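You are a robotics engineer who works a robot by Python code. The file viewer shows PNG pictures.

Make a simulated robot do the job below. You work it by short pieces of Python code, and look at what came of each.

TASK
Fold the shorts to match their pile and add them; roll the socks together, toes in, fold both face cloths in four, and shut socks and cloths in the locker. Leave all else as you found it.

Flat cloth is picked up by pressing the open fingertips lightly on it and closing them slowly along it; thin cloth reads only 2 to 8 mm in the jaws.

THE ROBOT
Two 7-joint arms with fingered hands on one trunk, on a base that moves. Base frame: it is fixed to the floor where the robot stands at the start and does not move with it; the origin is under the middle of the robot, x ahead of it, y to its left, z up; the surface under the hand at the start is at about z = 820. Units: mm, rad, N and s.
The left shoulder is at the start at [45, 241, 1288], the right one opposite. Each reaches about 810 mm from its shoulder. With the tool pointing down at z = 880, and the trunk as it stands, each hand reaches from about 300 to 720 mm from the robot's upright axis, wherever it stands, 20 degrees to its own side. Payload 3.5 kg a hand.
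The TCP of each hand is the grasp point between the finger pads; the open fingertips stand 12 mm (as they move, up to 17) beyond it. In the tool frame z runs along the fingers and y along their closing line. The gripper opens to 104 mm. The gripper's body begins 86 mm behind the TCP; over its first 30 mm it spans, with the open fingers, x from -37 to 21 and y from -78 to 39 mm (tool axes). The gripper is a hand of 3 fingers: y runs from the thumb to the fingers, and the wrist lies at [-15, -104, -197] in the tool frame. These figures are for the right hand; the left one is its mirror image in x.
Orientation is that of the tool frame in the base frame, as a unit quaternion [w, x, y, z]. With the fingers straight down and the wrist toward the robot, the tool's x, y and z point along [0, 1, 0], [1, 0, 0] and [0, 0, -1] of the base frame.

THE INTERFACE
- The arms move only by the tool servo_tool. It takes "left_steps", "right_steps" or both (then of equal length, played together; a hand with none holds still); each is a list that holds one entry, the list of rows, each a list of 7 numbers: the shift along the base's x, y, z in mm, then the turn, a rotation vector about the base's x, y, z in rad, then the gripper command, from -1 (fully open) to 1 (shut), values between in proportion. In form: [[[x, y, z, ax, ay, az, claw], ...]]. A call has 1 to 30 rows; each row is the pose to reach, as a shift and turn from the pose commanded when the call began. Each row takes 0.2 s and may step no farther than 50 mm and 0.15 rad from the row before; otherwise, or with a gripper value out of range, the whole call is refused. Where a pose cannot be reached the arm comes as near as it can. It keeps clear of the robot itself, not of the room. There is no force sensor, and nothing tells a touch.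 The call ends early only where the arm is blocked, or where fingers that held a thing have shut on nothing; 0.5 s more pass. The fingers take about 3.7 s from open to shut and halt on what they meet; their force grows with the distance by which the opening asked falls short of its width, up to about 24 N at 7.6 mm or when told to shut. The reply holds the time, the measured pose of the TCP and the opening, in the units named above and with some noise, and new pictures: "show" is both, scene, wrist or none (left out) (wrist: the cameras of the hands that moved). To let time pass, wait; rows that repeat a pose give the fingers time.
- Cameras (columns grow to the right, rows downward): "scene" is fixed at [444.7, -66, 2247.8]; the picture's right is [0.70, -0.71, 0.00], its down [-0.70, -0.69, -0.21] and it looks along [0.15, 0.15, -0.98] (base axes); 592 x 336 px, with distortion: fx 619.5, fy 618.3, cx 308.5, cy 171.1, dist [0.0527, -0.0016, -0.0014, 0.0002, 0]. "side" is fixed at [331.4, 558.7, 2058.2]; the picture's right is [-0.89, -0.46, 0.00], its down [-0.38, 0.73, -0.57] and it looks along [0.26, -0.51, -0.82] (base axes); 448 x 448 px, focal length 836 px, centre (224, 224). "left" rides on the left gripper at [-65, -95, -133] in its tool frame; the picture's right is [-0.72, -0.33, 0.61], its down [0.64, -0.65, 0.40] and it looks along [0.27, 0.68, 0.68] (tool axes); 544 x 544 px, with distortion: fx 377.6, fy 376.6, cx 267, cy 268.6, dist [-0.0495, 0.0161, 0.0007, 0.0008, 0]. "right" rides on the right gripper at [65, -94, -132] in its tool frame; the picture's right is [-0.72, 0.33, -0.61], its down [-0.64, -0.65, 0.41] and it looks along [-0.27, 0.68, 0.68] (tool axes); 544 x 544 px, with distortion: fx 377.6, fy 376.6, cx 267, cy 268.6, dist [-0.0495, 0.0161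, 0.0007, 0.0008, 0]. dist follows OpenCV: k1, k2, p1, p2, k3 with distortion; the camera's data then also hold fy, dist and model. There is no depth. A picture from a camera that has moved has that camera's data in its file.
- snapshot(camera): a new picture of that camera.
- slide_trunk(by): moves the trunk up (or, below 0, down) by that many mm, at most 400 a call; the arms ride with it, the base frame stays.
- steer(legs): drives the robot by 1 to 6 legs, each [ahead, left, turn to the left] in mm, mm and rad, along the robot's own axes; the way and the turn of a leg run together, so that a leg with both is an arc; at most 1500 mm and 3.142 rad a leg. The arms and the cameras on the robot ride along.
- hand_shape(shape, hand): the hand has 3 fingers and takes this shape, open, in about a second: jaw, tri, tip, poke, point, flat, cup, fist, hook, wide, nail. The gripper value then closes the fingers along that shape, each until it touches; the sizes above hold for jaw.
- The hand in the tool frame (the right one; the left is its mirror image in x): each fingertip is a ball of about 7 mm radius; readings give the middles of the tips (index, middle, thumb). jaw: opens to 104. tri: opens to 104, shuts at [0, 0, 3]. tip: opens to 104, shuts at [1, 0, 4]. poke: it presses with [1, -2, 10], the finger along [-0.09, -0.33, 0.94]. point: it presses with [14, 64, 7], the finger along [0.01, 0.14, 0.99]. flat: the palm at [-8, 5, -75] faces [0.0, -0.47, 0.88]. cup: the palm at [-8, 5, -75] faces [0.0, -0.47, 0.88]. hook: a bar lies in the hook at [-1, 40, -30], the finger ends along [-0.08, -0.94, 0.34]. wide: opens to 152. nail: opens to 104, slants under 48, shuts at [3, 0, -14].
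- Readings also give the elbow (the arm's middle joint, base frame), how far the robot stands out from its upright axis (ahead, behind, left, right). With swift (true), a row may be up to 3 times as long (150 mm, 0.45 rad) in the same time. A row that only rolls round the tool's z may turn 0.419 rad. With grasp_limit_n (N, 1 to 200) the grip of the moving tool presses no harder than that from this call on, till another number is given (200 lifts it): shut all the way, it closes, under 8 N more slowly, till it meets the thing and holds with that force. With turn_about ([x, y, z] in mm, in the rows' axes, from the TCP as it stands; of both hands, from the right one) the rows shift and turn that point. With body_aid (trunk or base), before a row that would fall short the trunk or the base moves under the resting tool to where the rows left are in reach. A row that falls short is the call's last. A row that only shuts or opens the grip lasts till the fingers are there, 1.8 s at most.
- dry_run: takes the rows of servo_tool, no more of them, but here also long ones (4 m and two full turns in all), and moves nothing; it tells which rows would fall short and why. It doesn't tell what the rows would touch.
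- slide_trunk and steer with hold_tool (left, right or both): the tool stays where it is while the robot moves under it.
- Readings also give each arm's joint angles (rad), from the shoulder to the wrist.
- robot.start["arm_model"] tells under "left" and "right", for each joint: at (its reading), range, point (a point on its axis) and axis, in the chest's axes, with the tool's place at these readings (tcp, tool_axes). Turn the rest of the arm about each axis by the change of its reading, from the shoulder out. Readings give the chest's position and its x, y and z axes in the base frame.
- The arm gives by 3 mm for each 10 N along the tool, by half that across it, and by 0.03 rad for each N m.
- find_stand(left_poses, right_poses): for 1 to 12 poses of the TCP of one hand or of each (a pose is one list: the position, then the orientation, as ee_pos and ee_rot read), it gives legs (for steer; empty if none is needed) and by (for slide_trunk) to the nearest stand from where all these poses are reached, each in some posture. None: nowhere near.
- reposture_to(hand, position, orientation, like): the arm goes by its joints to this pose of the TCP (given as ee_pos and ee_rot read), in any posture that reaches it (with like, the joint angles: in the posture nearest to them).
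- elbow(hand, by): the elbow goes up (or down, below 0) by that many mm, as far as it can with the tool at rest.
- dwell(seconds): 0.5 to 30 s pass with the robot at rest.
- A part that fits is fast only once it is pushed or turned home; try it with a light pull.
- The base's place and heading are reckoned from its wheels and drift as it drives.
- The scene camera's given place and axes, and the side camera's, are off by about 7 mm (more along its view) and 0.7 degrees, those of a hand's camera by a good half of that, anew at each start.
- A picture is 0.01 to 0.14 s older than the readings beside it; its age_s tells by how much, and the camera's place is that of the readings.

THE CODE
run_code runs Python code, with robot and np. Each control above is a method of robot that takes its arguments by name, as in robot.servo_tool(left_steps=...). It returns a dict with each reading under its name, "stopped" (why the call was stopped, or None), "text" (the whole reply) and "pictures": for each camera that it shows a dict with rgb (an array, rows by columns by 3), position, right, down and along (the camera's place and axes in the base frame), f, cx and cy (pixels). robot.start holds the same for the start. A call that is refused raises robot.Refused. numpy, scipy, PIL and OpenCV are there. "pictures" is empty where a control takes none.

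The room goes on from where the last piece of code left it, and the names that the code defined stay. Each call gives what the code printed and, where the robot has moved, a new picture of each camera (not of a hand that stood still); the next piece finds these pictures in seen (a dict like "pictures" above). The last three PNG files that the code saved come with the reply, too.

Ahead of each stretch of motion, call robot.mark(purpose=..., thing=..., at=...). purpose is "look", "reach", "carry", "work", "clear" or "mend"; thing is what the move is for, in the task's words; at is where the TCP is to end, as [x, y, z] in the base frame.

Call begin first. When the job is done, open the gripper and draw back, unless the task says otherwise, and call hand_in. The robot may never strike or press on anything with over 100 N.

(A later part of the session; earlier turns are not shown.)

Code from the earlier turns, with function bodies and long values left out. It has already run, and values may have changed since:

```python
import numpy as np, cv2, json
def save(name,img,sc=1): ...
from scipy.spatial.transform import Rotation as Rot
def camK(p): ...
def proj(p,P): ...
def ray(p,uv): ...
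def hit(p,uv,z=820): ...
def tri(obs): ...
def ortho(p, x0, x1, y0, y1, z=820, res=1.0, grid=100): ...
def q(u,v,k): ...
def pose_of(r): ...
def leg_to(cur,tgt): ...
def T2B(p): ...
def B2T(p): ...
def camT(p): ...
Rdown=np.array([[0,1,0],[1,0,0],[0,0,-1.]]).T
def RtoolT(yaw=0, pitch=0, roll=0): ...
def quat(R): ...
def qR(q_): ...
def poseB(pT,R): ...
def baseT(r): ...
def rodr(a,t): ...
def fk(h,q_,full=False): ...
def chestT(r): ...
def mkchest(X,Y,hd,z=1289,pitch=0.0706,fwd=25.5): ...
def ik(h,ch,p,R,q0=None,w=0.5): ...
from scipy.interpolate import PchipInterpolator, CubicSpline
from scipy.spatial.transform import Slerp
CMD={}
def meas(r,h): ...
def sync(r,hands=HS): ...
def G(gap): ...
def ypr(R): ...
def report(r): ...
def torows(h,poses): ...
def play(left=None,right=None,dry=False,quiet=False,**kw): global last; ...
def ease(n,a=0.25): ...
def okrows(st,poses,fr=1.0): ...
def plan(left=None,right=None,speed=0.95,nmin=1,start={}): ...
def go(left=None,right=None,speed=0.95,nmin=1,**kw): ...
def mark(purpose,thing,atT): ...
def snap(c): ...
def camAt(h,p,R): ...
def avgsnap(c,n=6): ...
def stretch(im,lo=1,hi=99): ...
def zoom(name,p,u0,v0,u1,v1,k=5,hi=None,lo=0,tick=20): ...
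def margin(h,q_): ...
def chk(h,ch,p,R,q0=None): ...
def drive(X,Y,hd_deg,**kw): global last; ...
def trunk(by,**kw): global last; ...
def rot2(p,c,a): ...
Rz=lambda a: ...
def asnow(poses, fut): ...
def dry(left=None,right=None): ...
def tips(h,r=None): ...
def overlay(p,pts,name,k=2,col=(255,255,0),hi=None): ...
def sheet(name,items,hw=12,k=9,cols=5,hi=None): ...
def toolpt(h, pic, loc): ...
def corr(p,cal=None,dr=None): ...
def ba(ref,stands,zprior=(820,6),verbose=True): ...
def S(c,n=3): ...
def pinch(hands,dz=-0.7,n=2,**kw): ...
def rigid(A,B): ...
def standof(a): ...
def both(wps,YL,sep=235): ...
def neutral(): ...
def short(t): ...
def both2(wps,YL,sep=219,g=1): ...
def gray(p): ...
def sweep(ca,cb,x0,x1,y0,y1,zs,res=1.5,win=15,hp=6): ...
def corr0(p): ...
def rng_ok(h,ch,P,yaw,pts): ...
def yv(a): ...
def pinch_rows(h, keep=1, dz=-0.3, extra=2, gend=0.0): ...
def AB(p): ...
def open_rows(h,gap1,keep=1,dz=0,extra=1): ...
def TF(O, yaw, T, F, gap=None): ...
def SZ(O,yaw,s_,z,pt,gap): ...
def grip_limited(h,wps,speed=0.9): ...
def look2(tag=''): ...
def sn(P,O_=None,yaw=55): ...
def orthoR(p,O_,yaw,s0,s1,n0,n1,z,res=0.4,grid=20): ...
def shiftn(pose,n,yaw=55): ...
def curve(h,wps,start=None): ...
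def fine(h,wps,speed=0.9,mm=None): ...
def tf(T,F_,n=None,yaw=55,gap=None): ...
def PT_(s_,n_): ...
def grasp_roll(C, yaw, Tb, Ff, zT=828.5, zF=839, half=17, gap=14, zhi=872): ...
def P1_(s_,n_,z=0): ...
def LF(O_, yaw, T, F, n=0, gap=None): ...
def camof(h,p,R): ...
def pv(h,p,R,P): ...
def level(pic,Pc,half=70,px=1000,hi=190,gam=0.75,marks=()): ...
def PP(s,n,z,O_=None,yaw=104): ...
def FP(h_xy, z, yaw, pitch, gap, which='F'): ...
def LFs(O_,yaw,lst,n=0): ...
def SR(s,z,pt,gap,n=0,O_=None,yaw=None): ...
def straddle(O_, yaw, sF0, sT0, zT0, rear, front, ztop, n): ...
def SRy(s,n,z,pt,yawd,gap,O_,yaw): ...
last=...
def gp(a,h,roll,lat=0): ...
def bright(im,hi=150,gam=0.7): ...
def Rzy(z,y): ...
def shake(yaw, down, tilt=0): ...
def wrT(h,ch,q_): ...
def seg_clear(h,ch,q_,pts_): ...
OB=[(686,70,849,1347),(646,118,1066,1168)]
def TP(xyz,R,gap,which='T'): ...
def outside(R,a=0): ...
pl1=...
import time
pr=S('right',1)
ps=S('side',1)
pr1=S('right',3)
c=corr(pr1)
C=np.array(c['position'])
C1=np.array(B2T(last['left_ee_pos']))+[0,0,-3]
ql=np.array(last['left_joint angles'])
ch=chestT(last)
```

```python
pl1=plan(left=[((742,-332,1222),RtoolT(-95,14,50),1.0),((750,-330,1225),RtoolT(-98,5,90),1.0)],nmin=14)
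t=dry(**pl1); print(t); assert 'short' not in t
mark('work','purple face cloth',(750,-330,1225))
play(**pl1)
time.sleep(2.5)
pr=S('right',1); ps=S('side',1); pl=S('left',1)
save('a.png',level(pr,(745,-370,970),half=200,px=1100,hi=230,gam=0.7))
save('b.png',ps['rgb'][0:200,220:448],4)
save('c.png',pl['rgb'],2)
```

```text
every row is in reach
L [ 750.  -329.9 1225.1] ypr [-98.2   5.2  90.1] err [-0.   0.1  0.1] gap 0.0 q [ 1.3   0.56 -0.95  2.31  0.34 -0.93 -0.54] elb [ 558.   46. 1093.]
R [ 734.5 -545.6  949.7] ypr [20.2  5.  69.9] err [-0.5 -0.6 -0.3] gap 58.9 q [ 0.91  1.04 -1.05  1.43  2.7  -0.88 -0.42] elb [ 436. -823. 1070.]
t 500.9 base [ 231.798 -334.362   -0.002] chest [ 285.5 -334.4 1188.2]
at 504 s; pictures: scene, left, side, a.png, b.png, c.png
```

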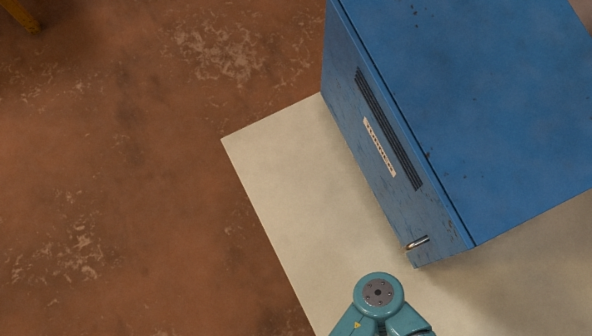

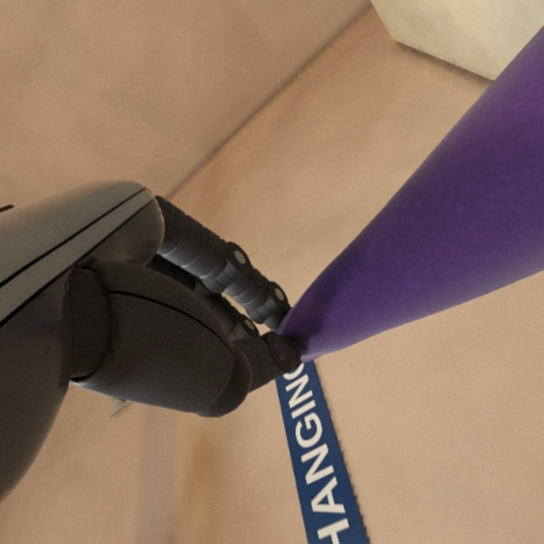

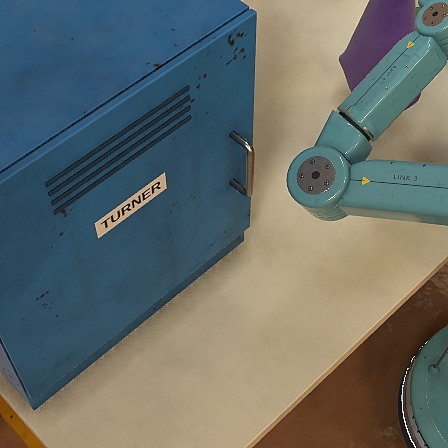

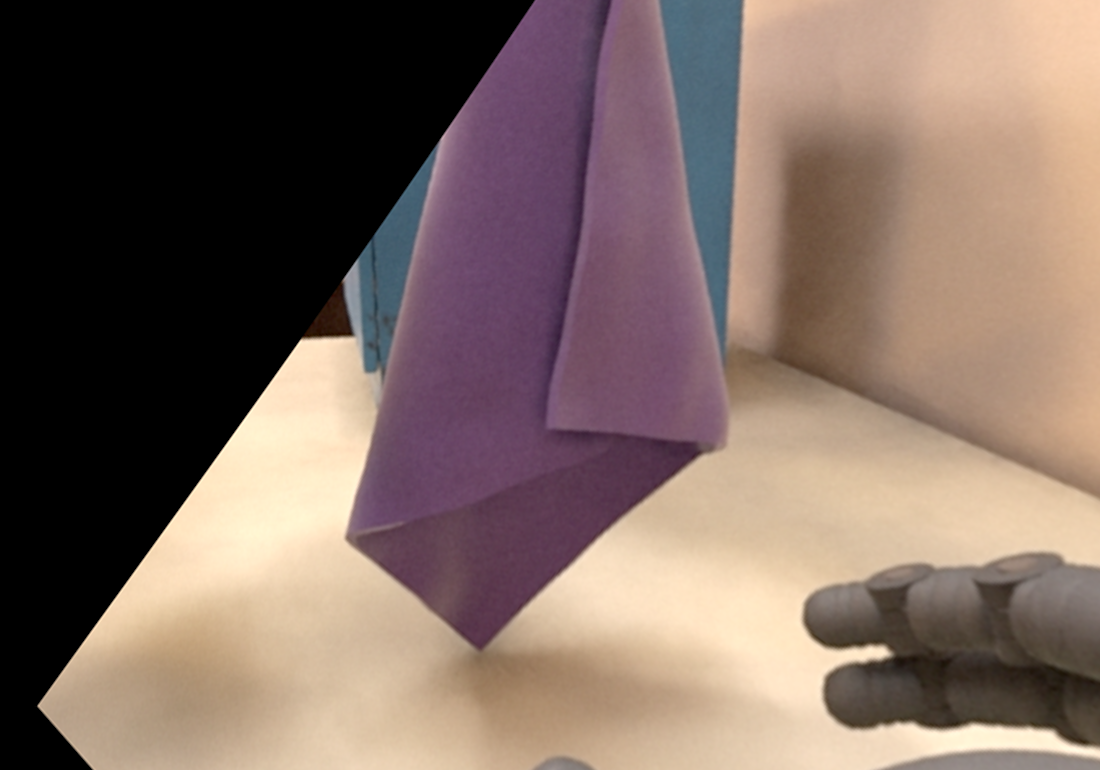

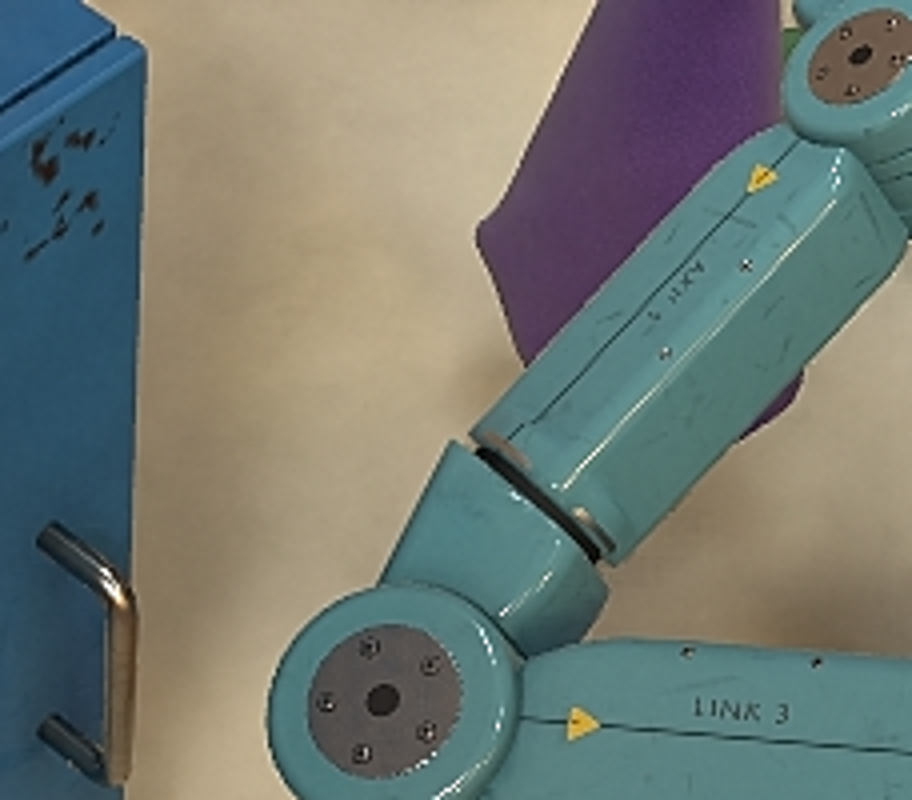

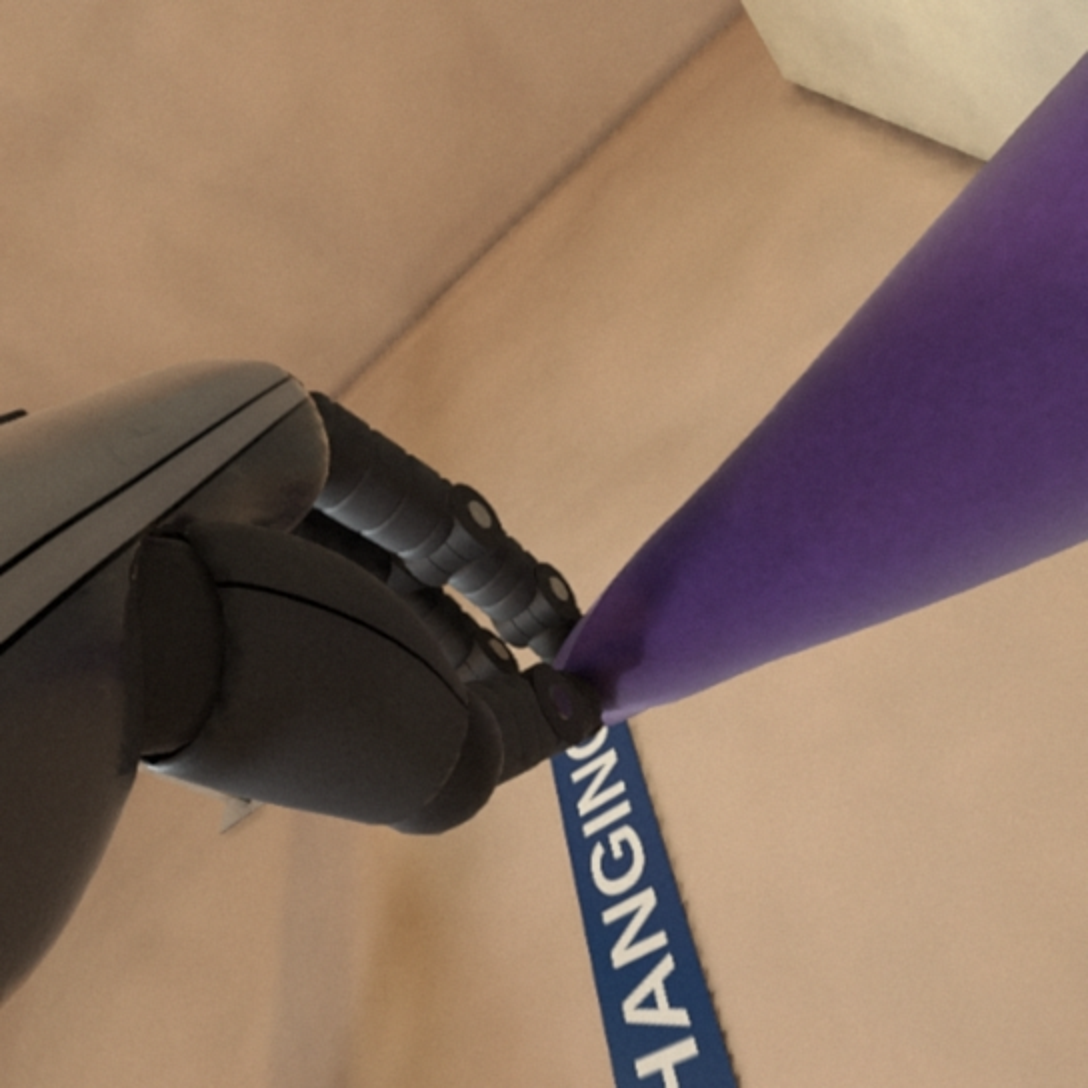

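```python
prA=S('right',3)
zoom('a.png',prA,60,180,240,400,k=4)
C1=np.array(B2T(last['left_ee_pos']))
qr=np.array(last['right_joint angles'])
for p,R in [((720,-440,975),shake(50,15)),((745,-385,975),shake(45,15)),((745,-385,975),shake(45,15,20)),((745,-385,975),shake(35,10,10))]:
    q_,s=chk('right',ch,p,R,qr); print(p,s[:72],wrT('right',ch,q_))
```

```text
(720, -440, 975) r e=0 m=0.16 q=[ 0.46  0.78 -0.94  2.35  2.67  1.06 -0.54] elb=[ 137. -4 (array([ 393., -771.,  972.]), array([ 515., -522., 1011.]))
(745, -385, 975) r e=0 m=0.28 q=[ 0.46  0.45 -0.93  2.2   2.58  1.18 -0.71] elb=[ 162. -3 (array([ 411., -684.,  924.]), array([ 534., -449., 1011.]))
(745, -385, 975) r e=0 m=0.37 q=[ 0.37  0.47 -0.88  2.14  2.33  0.9  -0.84] elb=[ 137. -3 (array([ 385., -691.,  918.]), array([ 535., -463.,  978.]))
(745, -385, 975) r e=0 m=0.42 q=[ 0.21  0.2  -0.77  2.09  2.14  0.97 -0.79] elb=[ 102. -2 (array([ 346., -615.,  888.]), array([ 524., -418.,  977.]))
at 504 s; pictures: a.png
```

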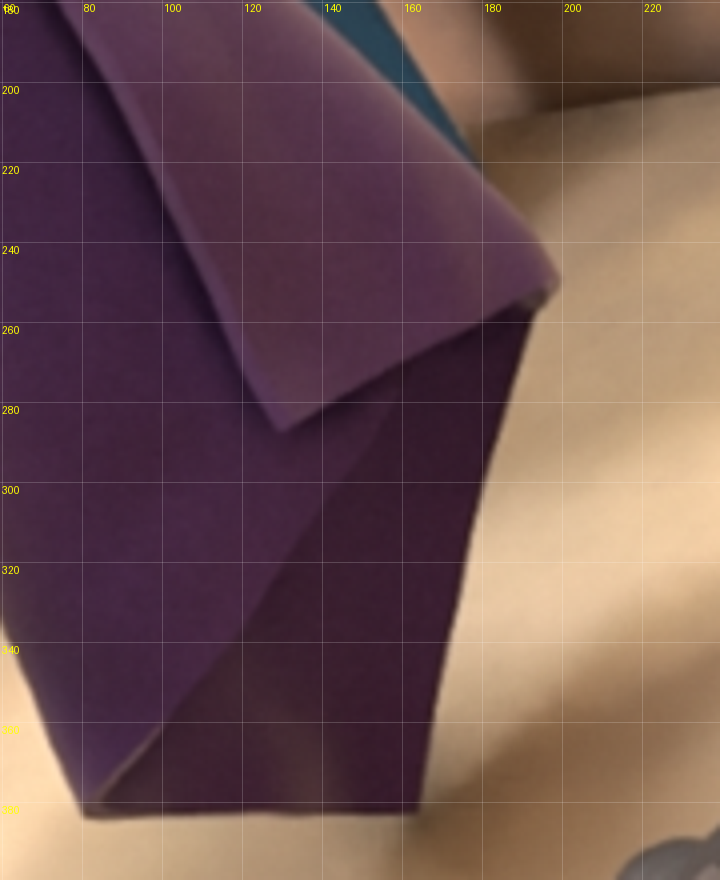

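```python
for z in (980,970,960,950,940):
    P=hit(prA,(129.5,287.5),z); print(P.round(0),round(np.linalg.norm(P-C1)))
pl1=plan(right=[((715,-500,965),shake(75,17,12),G(50)),((700,-445,978),shake(48,15,10),G(44))],nmin=12)
t=dry(**pl1); print(t); assert 'short' not in t
mark('reach','purple face cloth',(700,-445,978))
play(**pl1)
prB=S('right',3)
save('a.png',level(prB,(745,-385,970),half=110,px=1100,hi=200,gam=0.7))
save('b.png',prB['rgb'],2)
```

```text
[ 724. -456.  980.] 277
[ 732. -423.  970.] 272
[ 739. -390.  960.] 272
[ 747. -357.  950.] 276
[ 754. -324.  940.] 285
every row is in reach
L [ 750.2 -330.2 1224.8] ypr [-98.2   5.2  90. ] err [ 0.2 -0.2 -0.2] gap 0.0 q [ 1.3   0.56 -0.95  2.31  0.34 -0.93 -0.54] elb [ 557.   46. 1093.]
R [ 699.4 -445.7  978.1] ypr [-39.4   9.5  74.8] err [-0.6 -0.7  0.1] gap 44.1 q [ 0.32  0.78 -0.9   2.38  2.47  1.   -0.62] elb [ 363. -772.  963.]
t 506.4 base [ 231.798 -334.362   -0.002] chest [ 285.5 -334.5 1188.5]
at 507 s; pictures: scene, right, side, a.png, b.png
```

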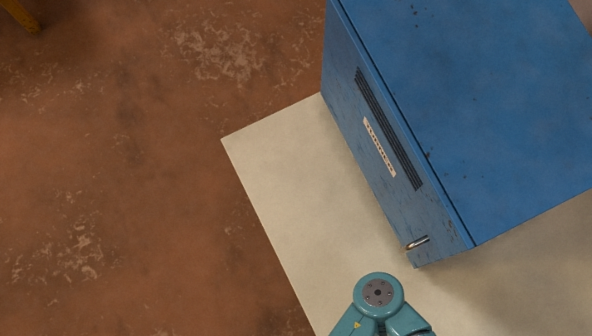

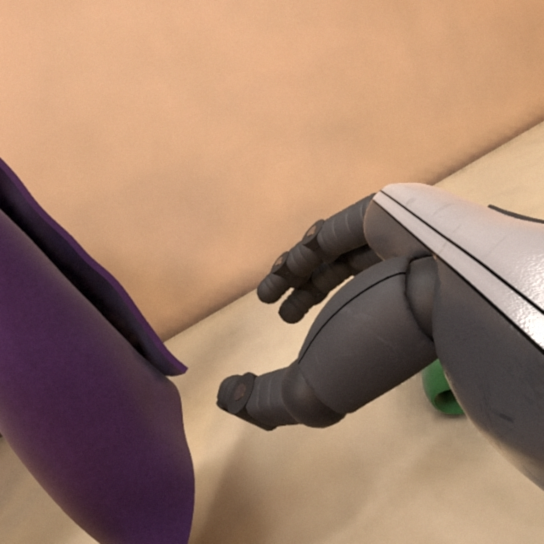

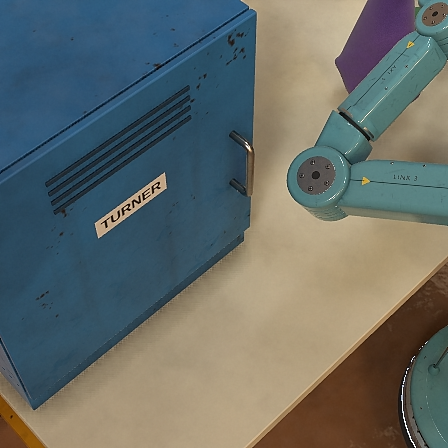

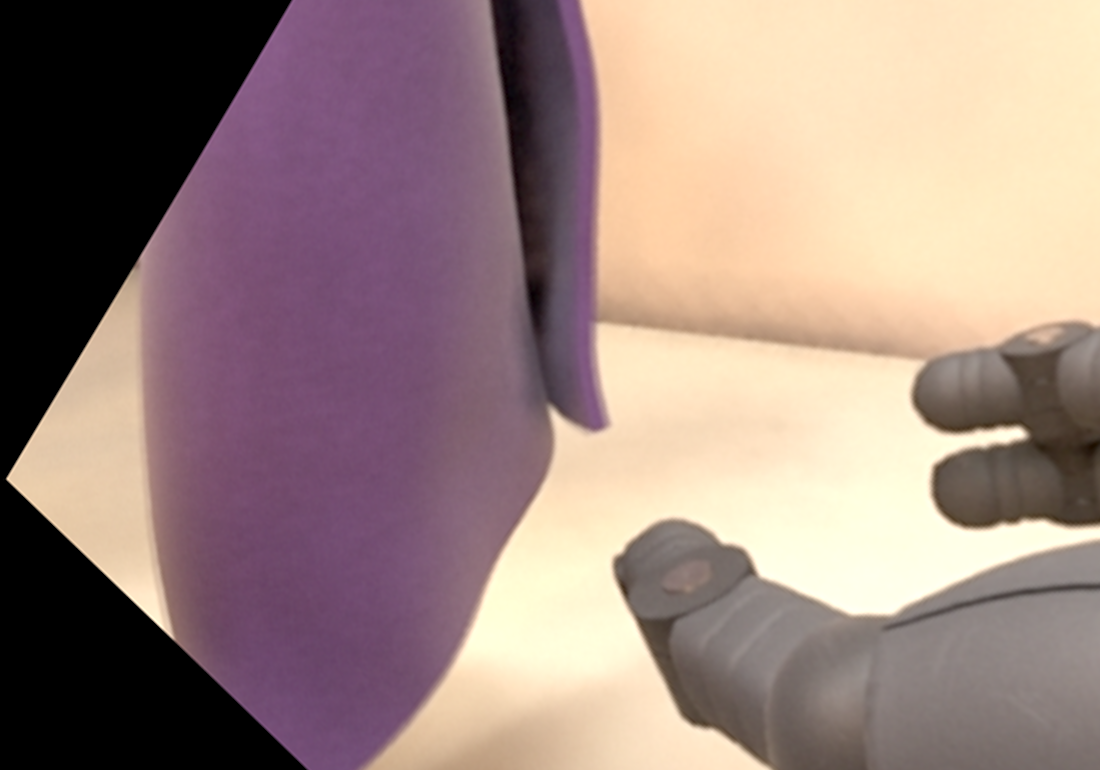

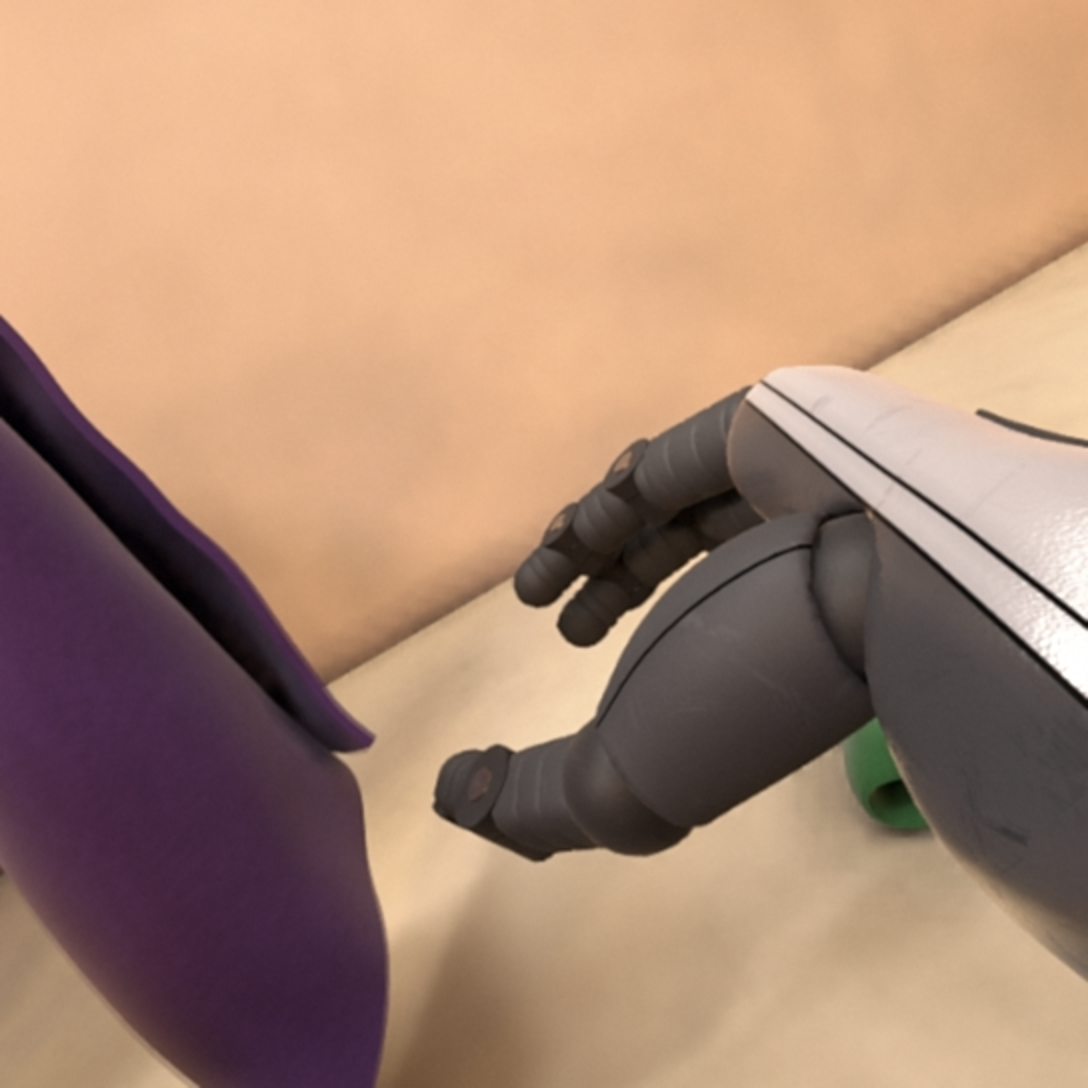

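```python
def tipP(p,box):
    u0,v0,u1,v1=box; im=p['rgb'][v0:v1,u0:u1].astype(float)
    m=(im[...,2]>im[...,1]+3)&(im[...,1]<110)
    vs,us=np.nonzero(m); i=np.argmax(us-0.2*vs); return (us[i]+u0,vs[i]+v0)
out=[]
for i in range(8):
    p_=S('right',1); out.append(tipP(p_,(120,320,215,385))); time.sleep(0.15)
print(out)
uv=np.mean(out,0)+[-1,0.5]
print(tri([(prA,(129.5,287.5)),(prB,tuple(uv))]))
print(tips('right').round(1))
```

```text
[(np.int64(186), np.int64(368)), (np.int64(186), np.int64(367)), (np.int64(186), np.int64(367)), (np.int64(186), np.int64(367)), (np.int64(186), np.int64(367)), (np.int64(186), np.int64(367)), (np.int64(186), np.int64(367)), (np.int64(186), np.int64(367))]
(array([ 737.66397943, -399.23429231,  964.92096023]), [2.2, 2.2])
[[ 724.7 -458.7  987.2]
 [ 724.2 -464.   971.3]
 [ 678.1 -424.3  972.7]]
at 507 s; pictures: none, as the robot has not moved
```

```python
w=TP((722,-382,982),shake(45,15,10),40)
rows=fine('right',[TP((700,-400,979),shake(47,15,10),42),w],mm=12)
t=dry(right=rows); assert 'short' not in t
mark('reach','purple face cloth',w[0])
play(right=rows)
time.sleep(1.5)
prC=S('right',2)
print(tips('right').round(1))
save('a.png',level(prC,(740,-392,975),half=70,px=1000,hi=190,gam=0.7,marks=[((738,-399,964),'C2')]))
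```

```text
L [ 750.1 -330.  1224.8] ypr [-98.2   5.2  90. ] err [ 0.1 -0.  -0.2] gap 0.0 q [ 1.3   0.56 -0.95  2.31  0.34 -0.93 -0.54] elb [ 557.   46. 1093.]
R [ 740.3 -402.5  987.4] ypr [-42.4   9.5  74.8] err [-0.1 -0.3  0.1] gap 40.2 q [ 0.46  0.55 -0.94  2.24  2.51  1.1  -0.74] elb [ 406. -714.  936.]
t 508.7 base [ 231.798 -334.362   -0.002] chest [ 285.4 -334.3 1188.5]
[[ 763.4 -416.1  996.4]
 [ 761.5 -421.2  980.5]
 [ 722.6 -382.   982.8]]
at 509 s; pictures: scene, right, side, a.png
```

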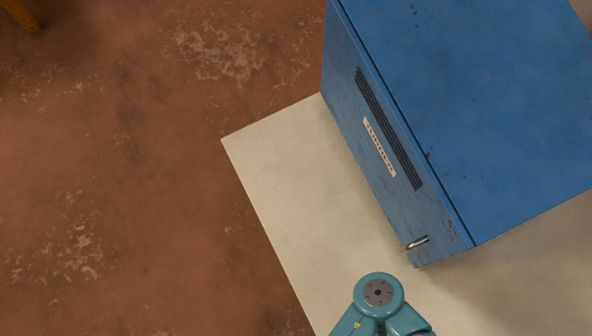

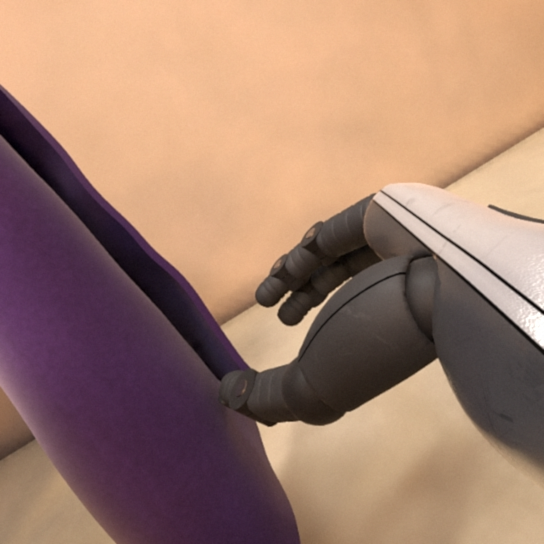

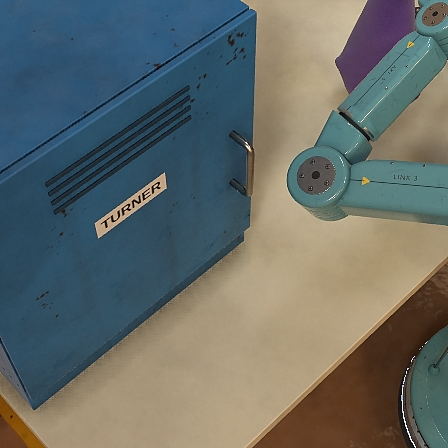

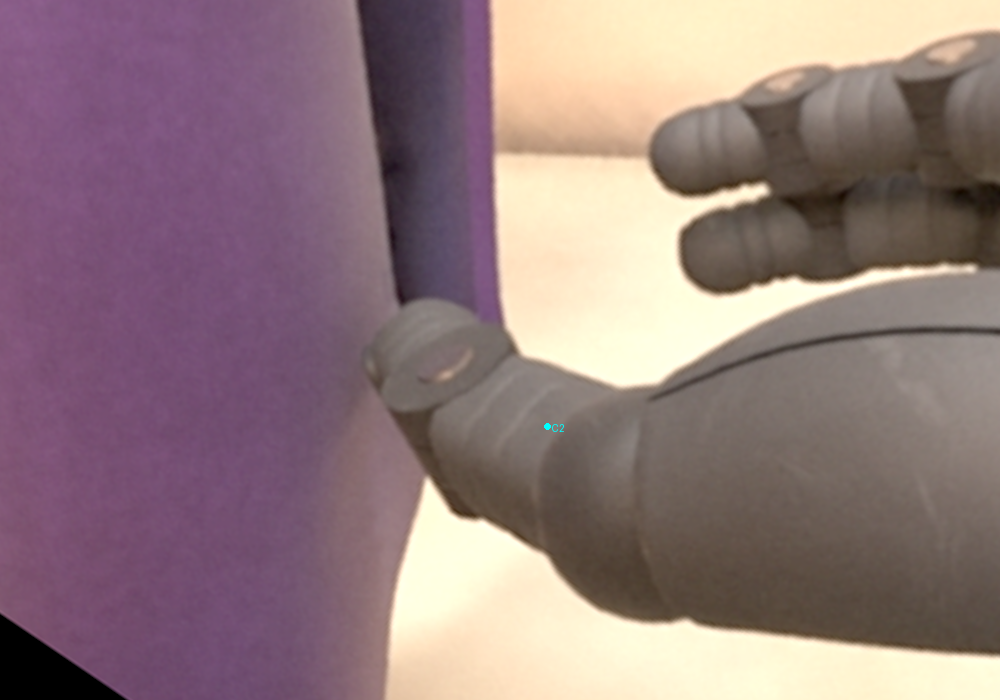

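```python
w=TP((757,-371,982),shake(30,15,10),40)
rows=fine('right',[TP((731,-369,982),shake(37,15,10),40),w],mm=8)
t=dry(right=rows); assert 'short' not in t
mark('reach','purple face cloth',w[0])
play(right=rows)
time.sleep(1.5)
prD=S('right',2)
print(tips('right').round(1))
save('a.png',level(prD,(752,-380,978),half=70,px=1000,hi=190,gam=0.7,marks=[((738,-392,964),'C2')]))
```

```text
L [ 750.1 -330.  1224.7] ypr [-98.2   5.2  90. ] err [ 0.1 -0.  -0.3] gap 0.0 q [ 1.3   0.56 -0.95  2.31  0.34 -0.93 -0.54] elb [ 557.   46. 1093.]
R [ 769.3 -395.9  987.5] ypr [-57.3   9.5  74.8] err [-0.3 -0.6  0.2] gap 40.2 q [ 0.49  0.3  -0.95  2.08  2.31  1.32 -0.77] elb [ 422. -641.  914.]
t 510.8 base [ 231.798 -334.362   -0.002] chest [ 285.4 -334.3 1188.5]
[[ 788.  -415.   996.6]
 [ 784.9 -419.4  980.6]
 [ 757.4 -371.5  982.9]]
at 512 s; pictures: scene, right, side, a.png
```

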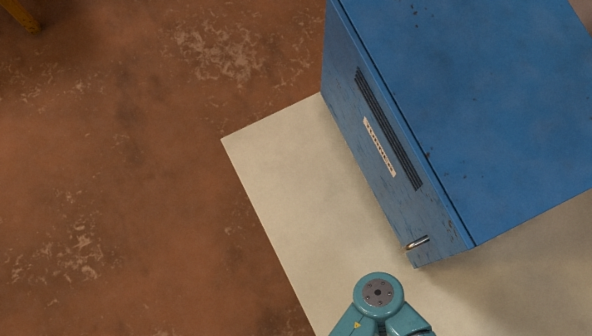

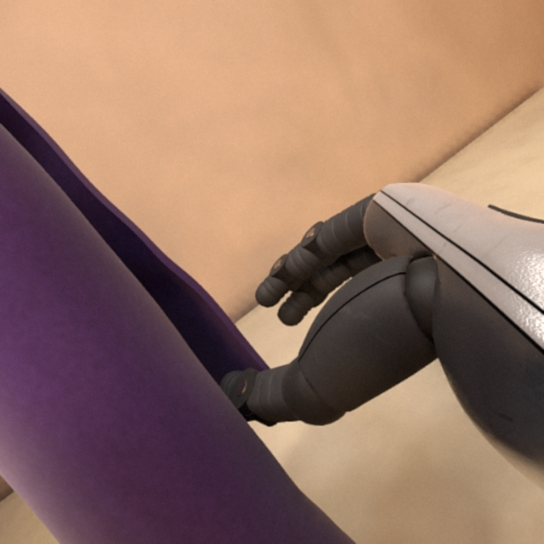

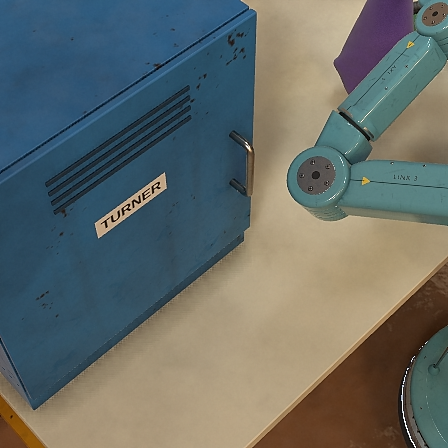

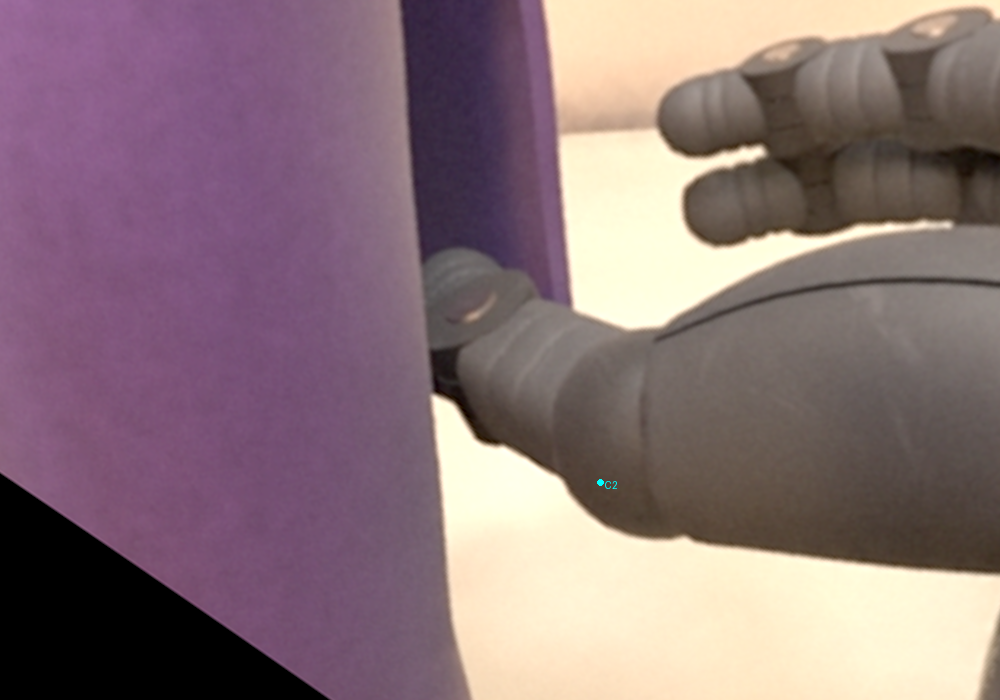

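```python
rows=pinch_rows('right',keep=-0.25,dz=-0.5,extra=4)
mark('reach','purple face cloth',rows[-1][0])
play(right=rows)
p,R,g=CMD['right']
w=(p+[0,-60,18],shake(45,18,12),1.0)
mark('work','purple face cloth',w[0])
go(right=[w],nmin=6)
time.sleep(1)
prE=S('right',2)
save('a.png',level(prE,CMD['right'][0],half=90,px=1000,hi=190,gam=0.7))
```

```text
L [ 750.1 -330.  1224.6] ypr [-98.2   5.2  90. ] err [ 0.1 -0.  -0.4] gap 0.0 q [ 1.3   0.56 -0.95  2.31  0.34 -0.93 -0.54] elb [ 557.   46. 1093.]
R [ 767.4 -392.9  986.4] ypr [-57.3   9.5  74.8] err [ 0.2 -1.3 -0.4] gap 5.5 q [ 0.48  0.29 -0.96  2.08  2.3   1.32 -0.77] elb [ 420. -639.  913.]
t 515.7 base [ 231.798 -334.362   -0.002] chest [ 285.4 -334.4 1188.5]
L [ 750.2 -330.1 1224.4] ypr [-98.2   5.2  90. ] err [ 0.2 -0.1 -0.6] gap 0.0 q [ 1.3   0.56 -0.95  2.31  0.34 -0.93 -0.54] elb [ 557.   46. 1093.]
R [ 767.  -452.2 1005.1] ypr [-41.4  11.4  71.7] err [-0.2 -0.7  0.3] gap 5.5 q [ 0.51  0.7  -0.82  2.26  2.72  1.03 -0.81] elb [ 412. -753.  965.]
t 517.8 base [ 231.798 -334.362   -0.002] chest [ 285.3 -334.5 1188.5]
at 519 s; pictures: scene, right, side, a.png
```

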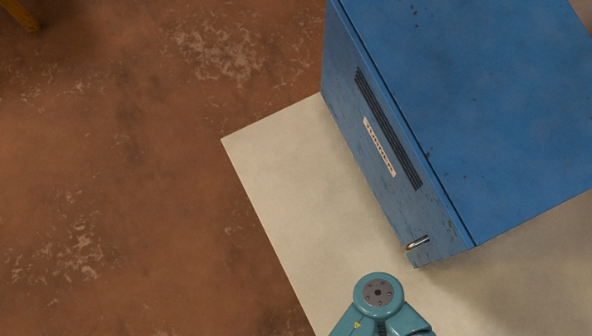

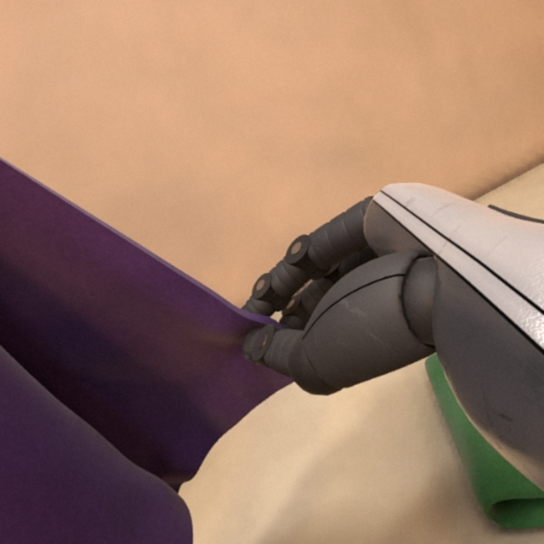

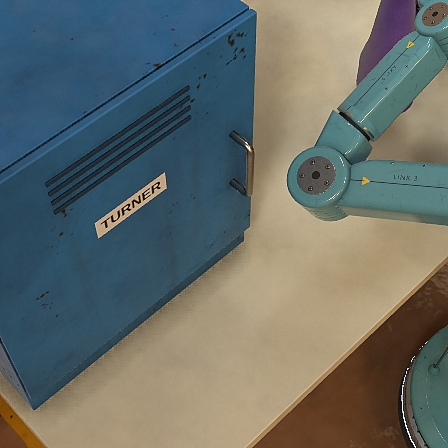

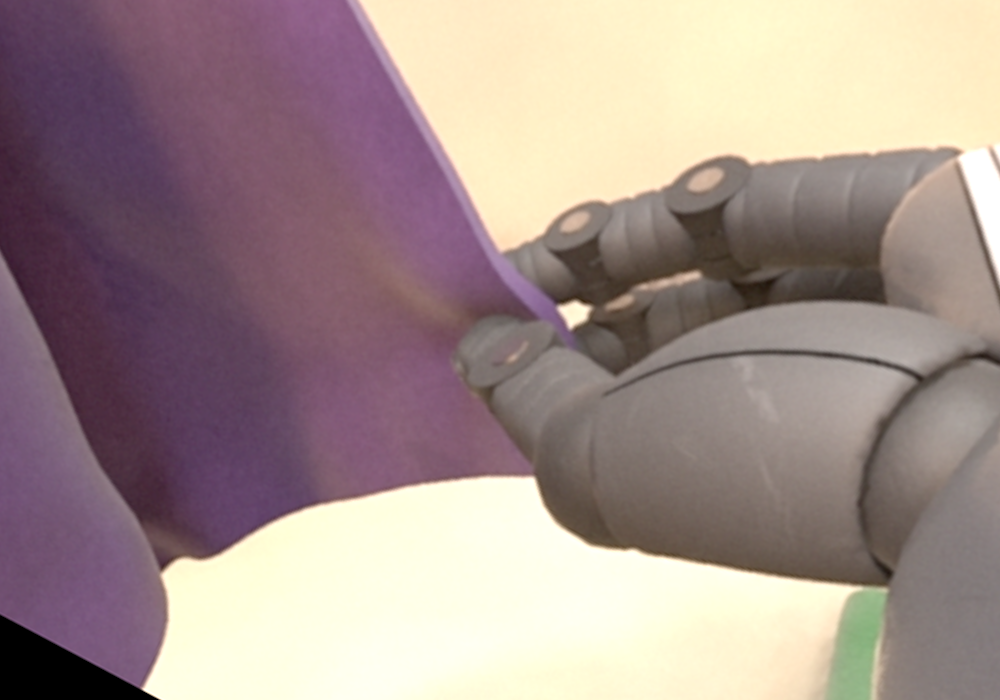

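```python
ql=np.array(last['left_joint angles']); qr=np.array(last['right_joint angles']); ch=chestT(last)
def twistL(R,phi):
    # phi: 0 hanging, 90 folded over
    Q=Rot.from_euler('y',np.radians(phi)).as_matrix(); d=Q@np.array([0,-.707,-.707]); n=Q@np.array([1.,0,0])
    Rd=np.c_[-d,-n,np.cross(d,n)]; return round(np.degrees(Rot.from_matrix(R@Rd.T).magnitude()))
q_=ql
for p,ypr,phi in [((825,-195,1130),(-98,5,60),0),((825,-195,1130),(-110,0,70),0),((825,-195,1130),(-90,20,50),0),((690,-195,975),(-90,20,40),0),((690,-195,975),(-75,25,25),0),((760,-195,925),(-65,35,15),45),((815,-195,850),(-55,42,5),90),((815,-195,850),(-45,42,0),90)]:
    R=RtoolT(*ypr); q_,s=chk('left',ch,p,R,q_); print(p,ypr,'tw',twistL(R,phi),s[:68],wrT('left',ch,q_),seg_clear('left',ch,q_,OB))
q_=qr
for p,ypr in [((790,-465,1070),(-15,10,45)),((825,-440,1130),(10,15,15)),((690,-440,975),(15,10,10)),((760,-440,925),(10,-10,10)),((815,-440,846),(10,-35,10))]:
    R=RtoolT(*ypr); q_,s=chk('right',ch,p,R,q_); print(p,ypr,s[:70],wrT('right',ch,q_))
```

```text
(825, -195, 1130) (-98, 5, 60) tw 104 l e=0 m=0.58 q=[ 1.19  0.81 -0.71  1.93  1.34 -0.89 -1.14] elb=[233. (array([ 507.,  112., 1094.]), array([ 679.,  -60., 1232.])) [97, 102]
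(825, -195, 1130) (-110, 0, 70) tw 93 l e=0 m=0.64 q=[ 1.08  0.81 -0.61  1.87  1.59 -0.86 -1.65] elb=[226. (array([ 497.,  113., 1075.]), array([ 691.,  -35., 1212.])) [81, 95]
(825, -195, 1130) (-90, 20, 50) tw 107 l e=0 m=0.61 q=[ 1.09  0.76 -0.57  1.91  1.33 -0.9  -0.91] elb=[234. (array([ 505.,  102., 1071.]), array([ 684.,  -50., 1224.])) [93, 103]
(690, -195, 975) (-90, 20, 40) tw 112 l e=0 m=0.21 q=[ 0.52  1.06 -0.57  2.3   1.23 -0.59 -0.82] elb=[ 122 (array([ 388.,  161., 1045.]), array([ 575.,  -42., 1090.])) [158, 161]
(690, -195, 975) (-75, 25, 25) tw 122 l e=0 m=0.21 q=[ 0.51  1.   -0.51  2.3   1.14 -0.7  -0.46] elb=[ 128 (array([ 392.,  152., 1031.]), array([ 578.,  -46., 1099.])) [158, 162]
(760, -195, 925) (-65, 35, 15) tw 85 l e=0 m=0.59 q=[ 0.5   0.8  -0.52  1.92  1.42 -0.57 -0.78] elb=[ 148 (array([406., 112., 987.]), array([ 644.,  -32., 1024.])) [109, 139]
(815, -195, 850) (-55, 42, 5) tw 48 l e=0 m=0.88 q=[ 0.48  0.48 -0.37  1.46  1.74 -0.66 -1.3 ] elb=[ 169 (array([420.,  37., 937.]), array([693., -24., 927.])) [91, 187]
(815, -195, 850) (-45, 42, 0) tw 48 l e=0 m=0.90 q=[ 0.43  0.49 -0.39  1.54  1.62 -0.52 -1.09] elb=[ 158 (array([408.,  39., 934.]), array([677., -36., 927.])) [105, 196]
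(790, -465, 1070) (-15, 10, 45) r e=55 m=0.03 q=[ 2.31  0.83 -2.54  2.07  2.83  0.47  0.05] elb=[ 194. (array([ 496., -787., 1288.]), array([ 646., -609., 1133.]))
(825, -440, 1130) (10, 15, 15) r e=0 m=0.14 q=[ 2.58  0.52 -2.43  1.83  1.34 -0.41  1.43] elb=[ 182.  (array([ 496., -709., 1378.]), array([ 689., -531., 1283.]))
(690, -440, 975) (15, 10, 10) r e=0 m=0.15 q=[ 2.22  0.74 -2.3   2.36  0.56 -0.85  1.9 ] elb=[ 222.  (array([ 523., -761., 1283.]), array([ 571., -523., 1146.]))
(760, -440, 925) (10, -10, 10) r e=0 m=0.39 q=[ 2.03  0.55 -2.18  1.8   1.32 -0.74  1.29] elb=[ 268.  (array([ 566., -713., 1255.]), array([ 700., -500., 1132.]))
(815, -440, 846) (10, -35, 10) r e=0 m=0.57 q=[ 1.58  0.17 -1.85  0.71  1.84 -1.19  0.43] elb=[ 322.  (array([ 604., -598., 1139.]), array([ 848., -484., 1063.]))
at 519 s; pictures: none, as the robot has not moved
```

```python
def edgeR(L,el,dx=0,D=246):
    e=np.radians(el); u=np.array([dx,-np.cos(e),-np.sin(e)]); return np.array(L,float)+D*u/np.linalg.norm(u)
Ls=[(765,-290,1222),(790,-240,1190),(815,-200,1135)]
Lw=[(Ls[0],RtoolT(-98,5,82),1.0),(Ls[1],RtoolT(-99,5,72),1.0),(Ls[2],RtoolT(-100,5,62),1.0)]
Rw=[(edgeR(Ls[0],42),shake(80,25,15),1.0),(edgeR(Ls[1],20),RtoolT(12,12,45),1.0),(edgeR(Ls[2],0),RtoolT(10,15,20),1.0)]
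def two(Lw,Rw,n):
    # both hands pass their k-th waypoints together
    out={}
    K=len(Lw); S_=np.linspace(0,1,K+1)
    for h,W in (('left',Lw),('right',Rw)):
        W=[CMD[h]]+list(W)
        fp=PchipInterpolator(S_,np.array([np.array(w[0],float) for w in W])); fr=Slerp(S_,Rot.from_matrix(np.array([w[1] for w in W])))
        out[h]=[(fp(s),fr(float(np.clip(s,0,1))).as_matrix(),float(np.interp(s,S_,[w[2] for w in W]))) for s in ease(n)]
        assert okrows(CMD[h],out[h],0.98),h
    return out
pl1=two(Lw,Rw,22)
print([round(np.linalg.norm(a[0]-b[0])) for a,b in zip(pl1['left'],pl1['right'])])
print(dry(**pl1))
```

```text
[251, 250, 249, 248, 247, 247, 247, 246, 245, 244, 243, 243, 244, 246, 248, 248, 248, 247, 247, 246, 246, 246]
every row is in reach
at 519 s; pictures: scene, side
```

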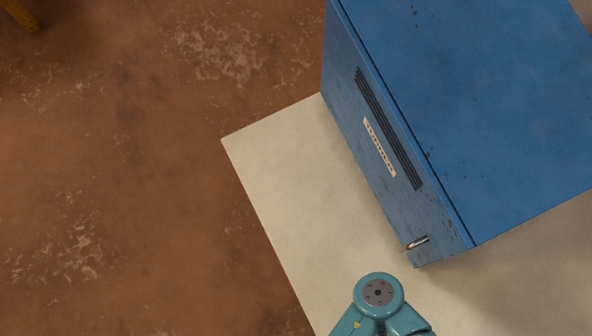

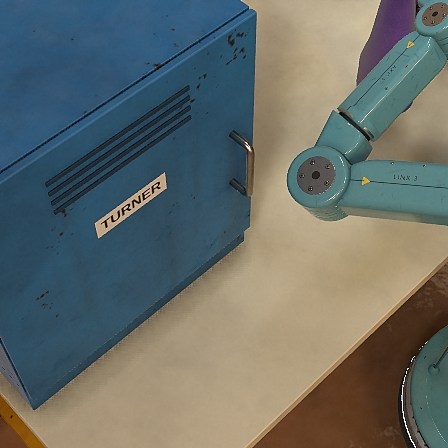

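```python
mark('work','purple face cloth',Rw[-1][0])
play(**pl1)
time.sleep(2.5)
pr=S('right',1); ps=S('side',2); pl=S('left',1); pc=S('scene',1)
save('a.png',ps['rgb'][0:220,200:448],4)
save('b.png',np.hstack([pl['rgb'],pr['rgb']]),1.3)
```

```text
Traceback (most recent call last):
  File "code197", line 2, in <module>
    play(**pl1)
    ~~~~^^^^^^^
  File "code9", line 41, in play
    if not quiet: report(r)
                  ~~~~~~^^^
  File "code9", line 18, in report
    print(h[0].upper(),np.round(p,1),'ypr',np.round(ypr(R),1),'err',np.round(p-CMD[h][0],1),'gap',r[h+'_finger_gap'],'q',np.round(r[h+'_joint angles'],2),'elb',np.round(B2T(r[h+'_elbow'])))
                                                    ~~~^^^
TypeError: 'tuple' object is not callable
at 524 s; pictures: scene, right, left, side
```

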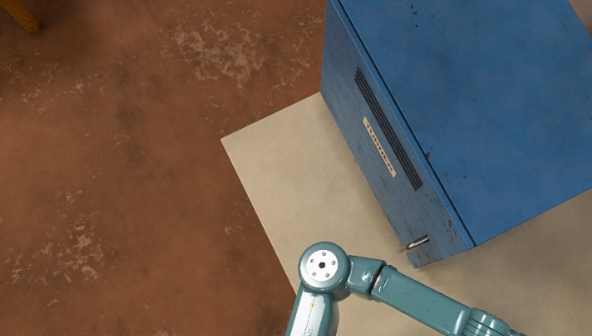

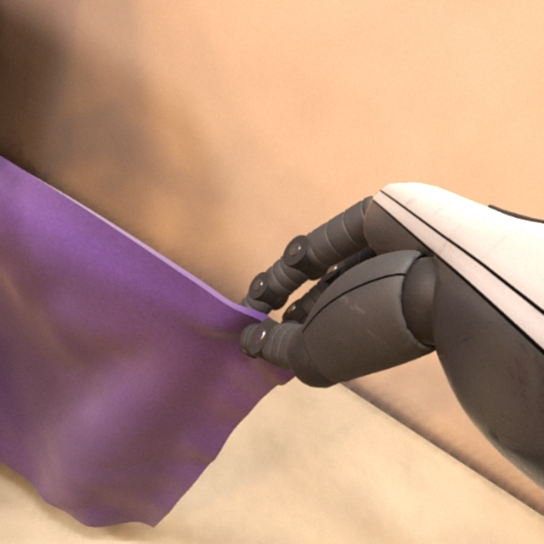

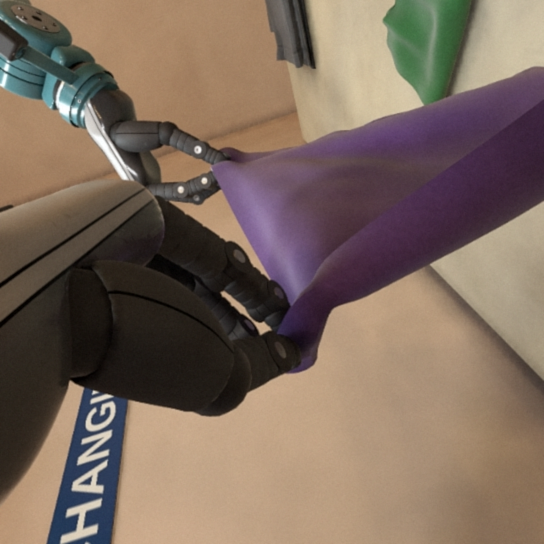

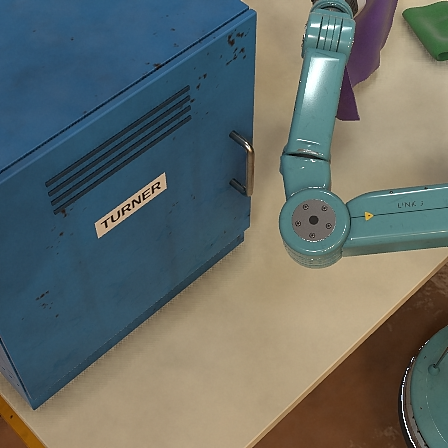

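```python
def ypr(R):
    a=Rot.from_matrix(R@Rdown.T).as_euler('ZYX',degrees=True); return np.array([a[0],-a[1],a[2]])
report(last)
pr=S('right',2); ps=S('side',2); pl=S('left',2); pc=S('scene',1)
save('a.png',ps['rgb'][0:160,280:448],5)
save('b.png',level(pl,(800,-260,990),half=220,px=1000,hi=200))
save('c.png',level(pr,(815,-400,990),half=220,px=1000,hi=255,gam=0.9))
for z in (850,870,890): print(hit(ps,(359,120),z).round(0),hit(pr,(156,526),z).round(0))
```

```text
L [ 814.9 -200.8 1135.1] ypr [-99.8   5.4  62.3] err [-0.1 -0.8  0.1] gap 0.0 q [ 1.38  0.95 -0.99  1.97  1.42 -0.67 -1.11] elb [ 494.  137. 1136.]
R [ 815.2 -446.8 1135.8] ypr [ 9.8 15.2 19.9] err [ 0.2 -0.8  0.8] gap 0.8 q [ 2.62  0.58 -2.47  1.87  1.35 -0.32  1.44] elb [ 485. -724. 1378.]
t 523.8 base [ 231.798 -334.362   -0.002] chest [ 285.2 -334.3 1188.7]
[ 741. -300.  850.] [ 844. -453.  850.]
[ 731. -285.  870.] [ 836. -453.  870.]
[ 721. -269.  890.] [ 828. -453.  890.]
at 527 s; pictures: a.png, b.png, c.png
```

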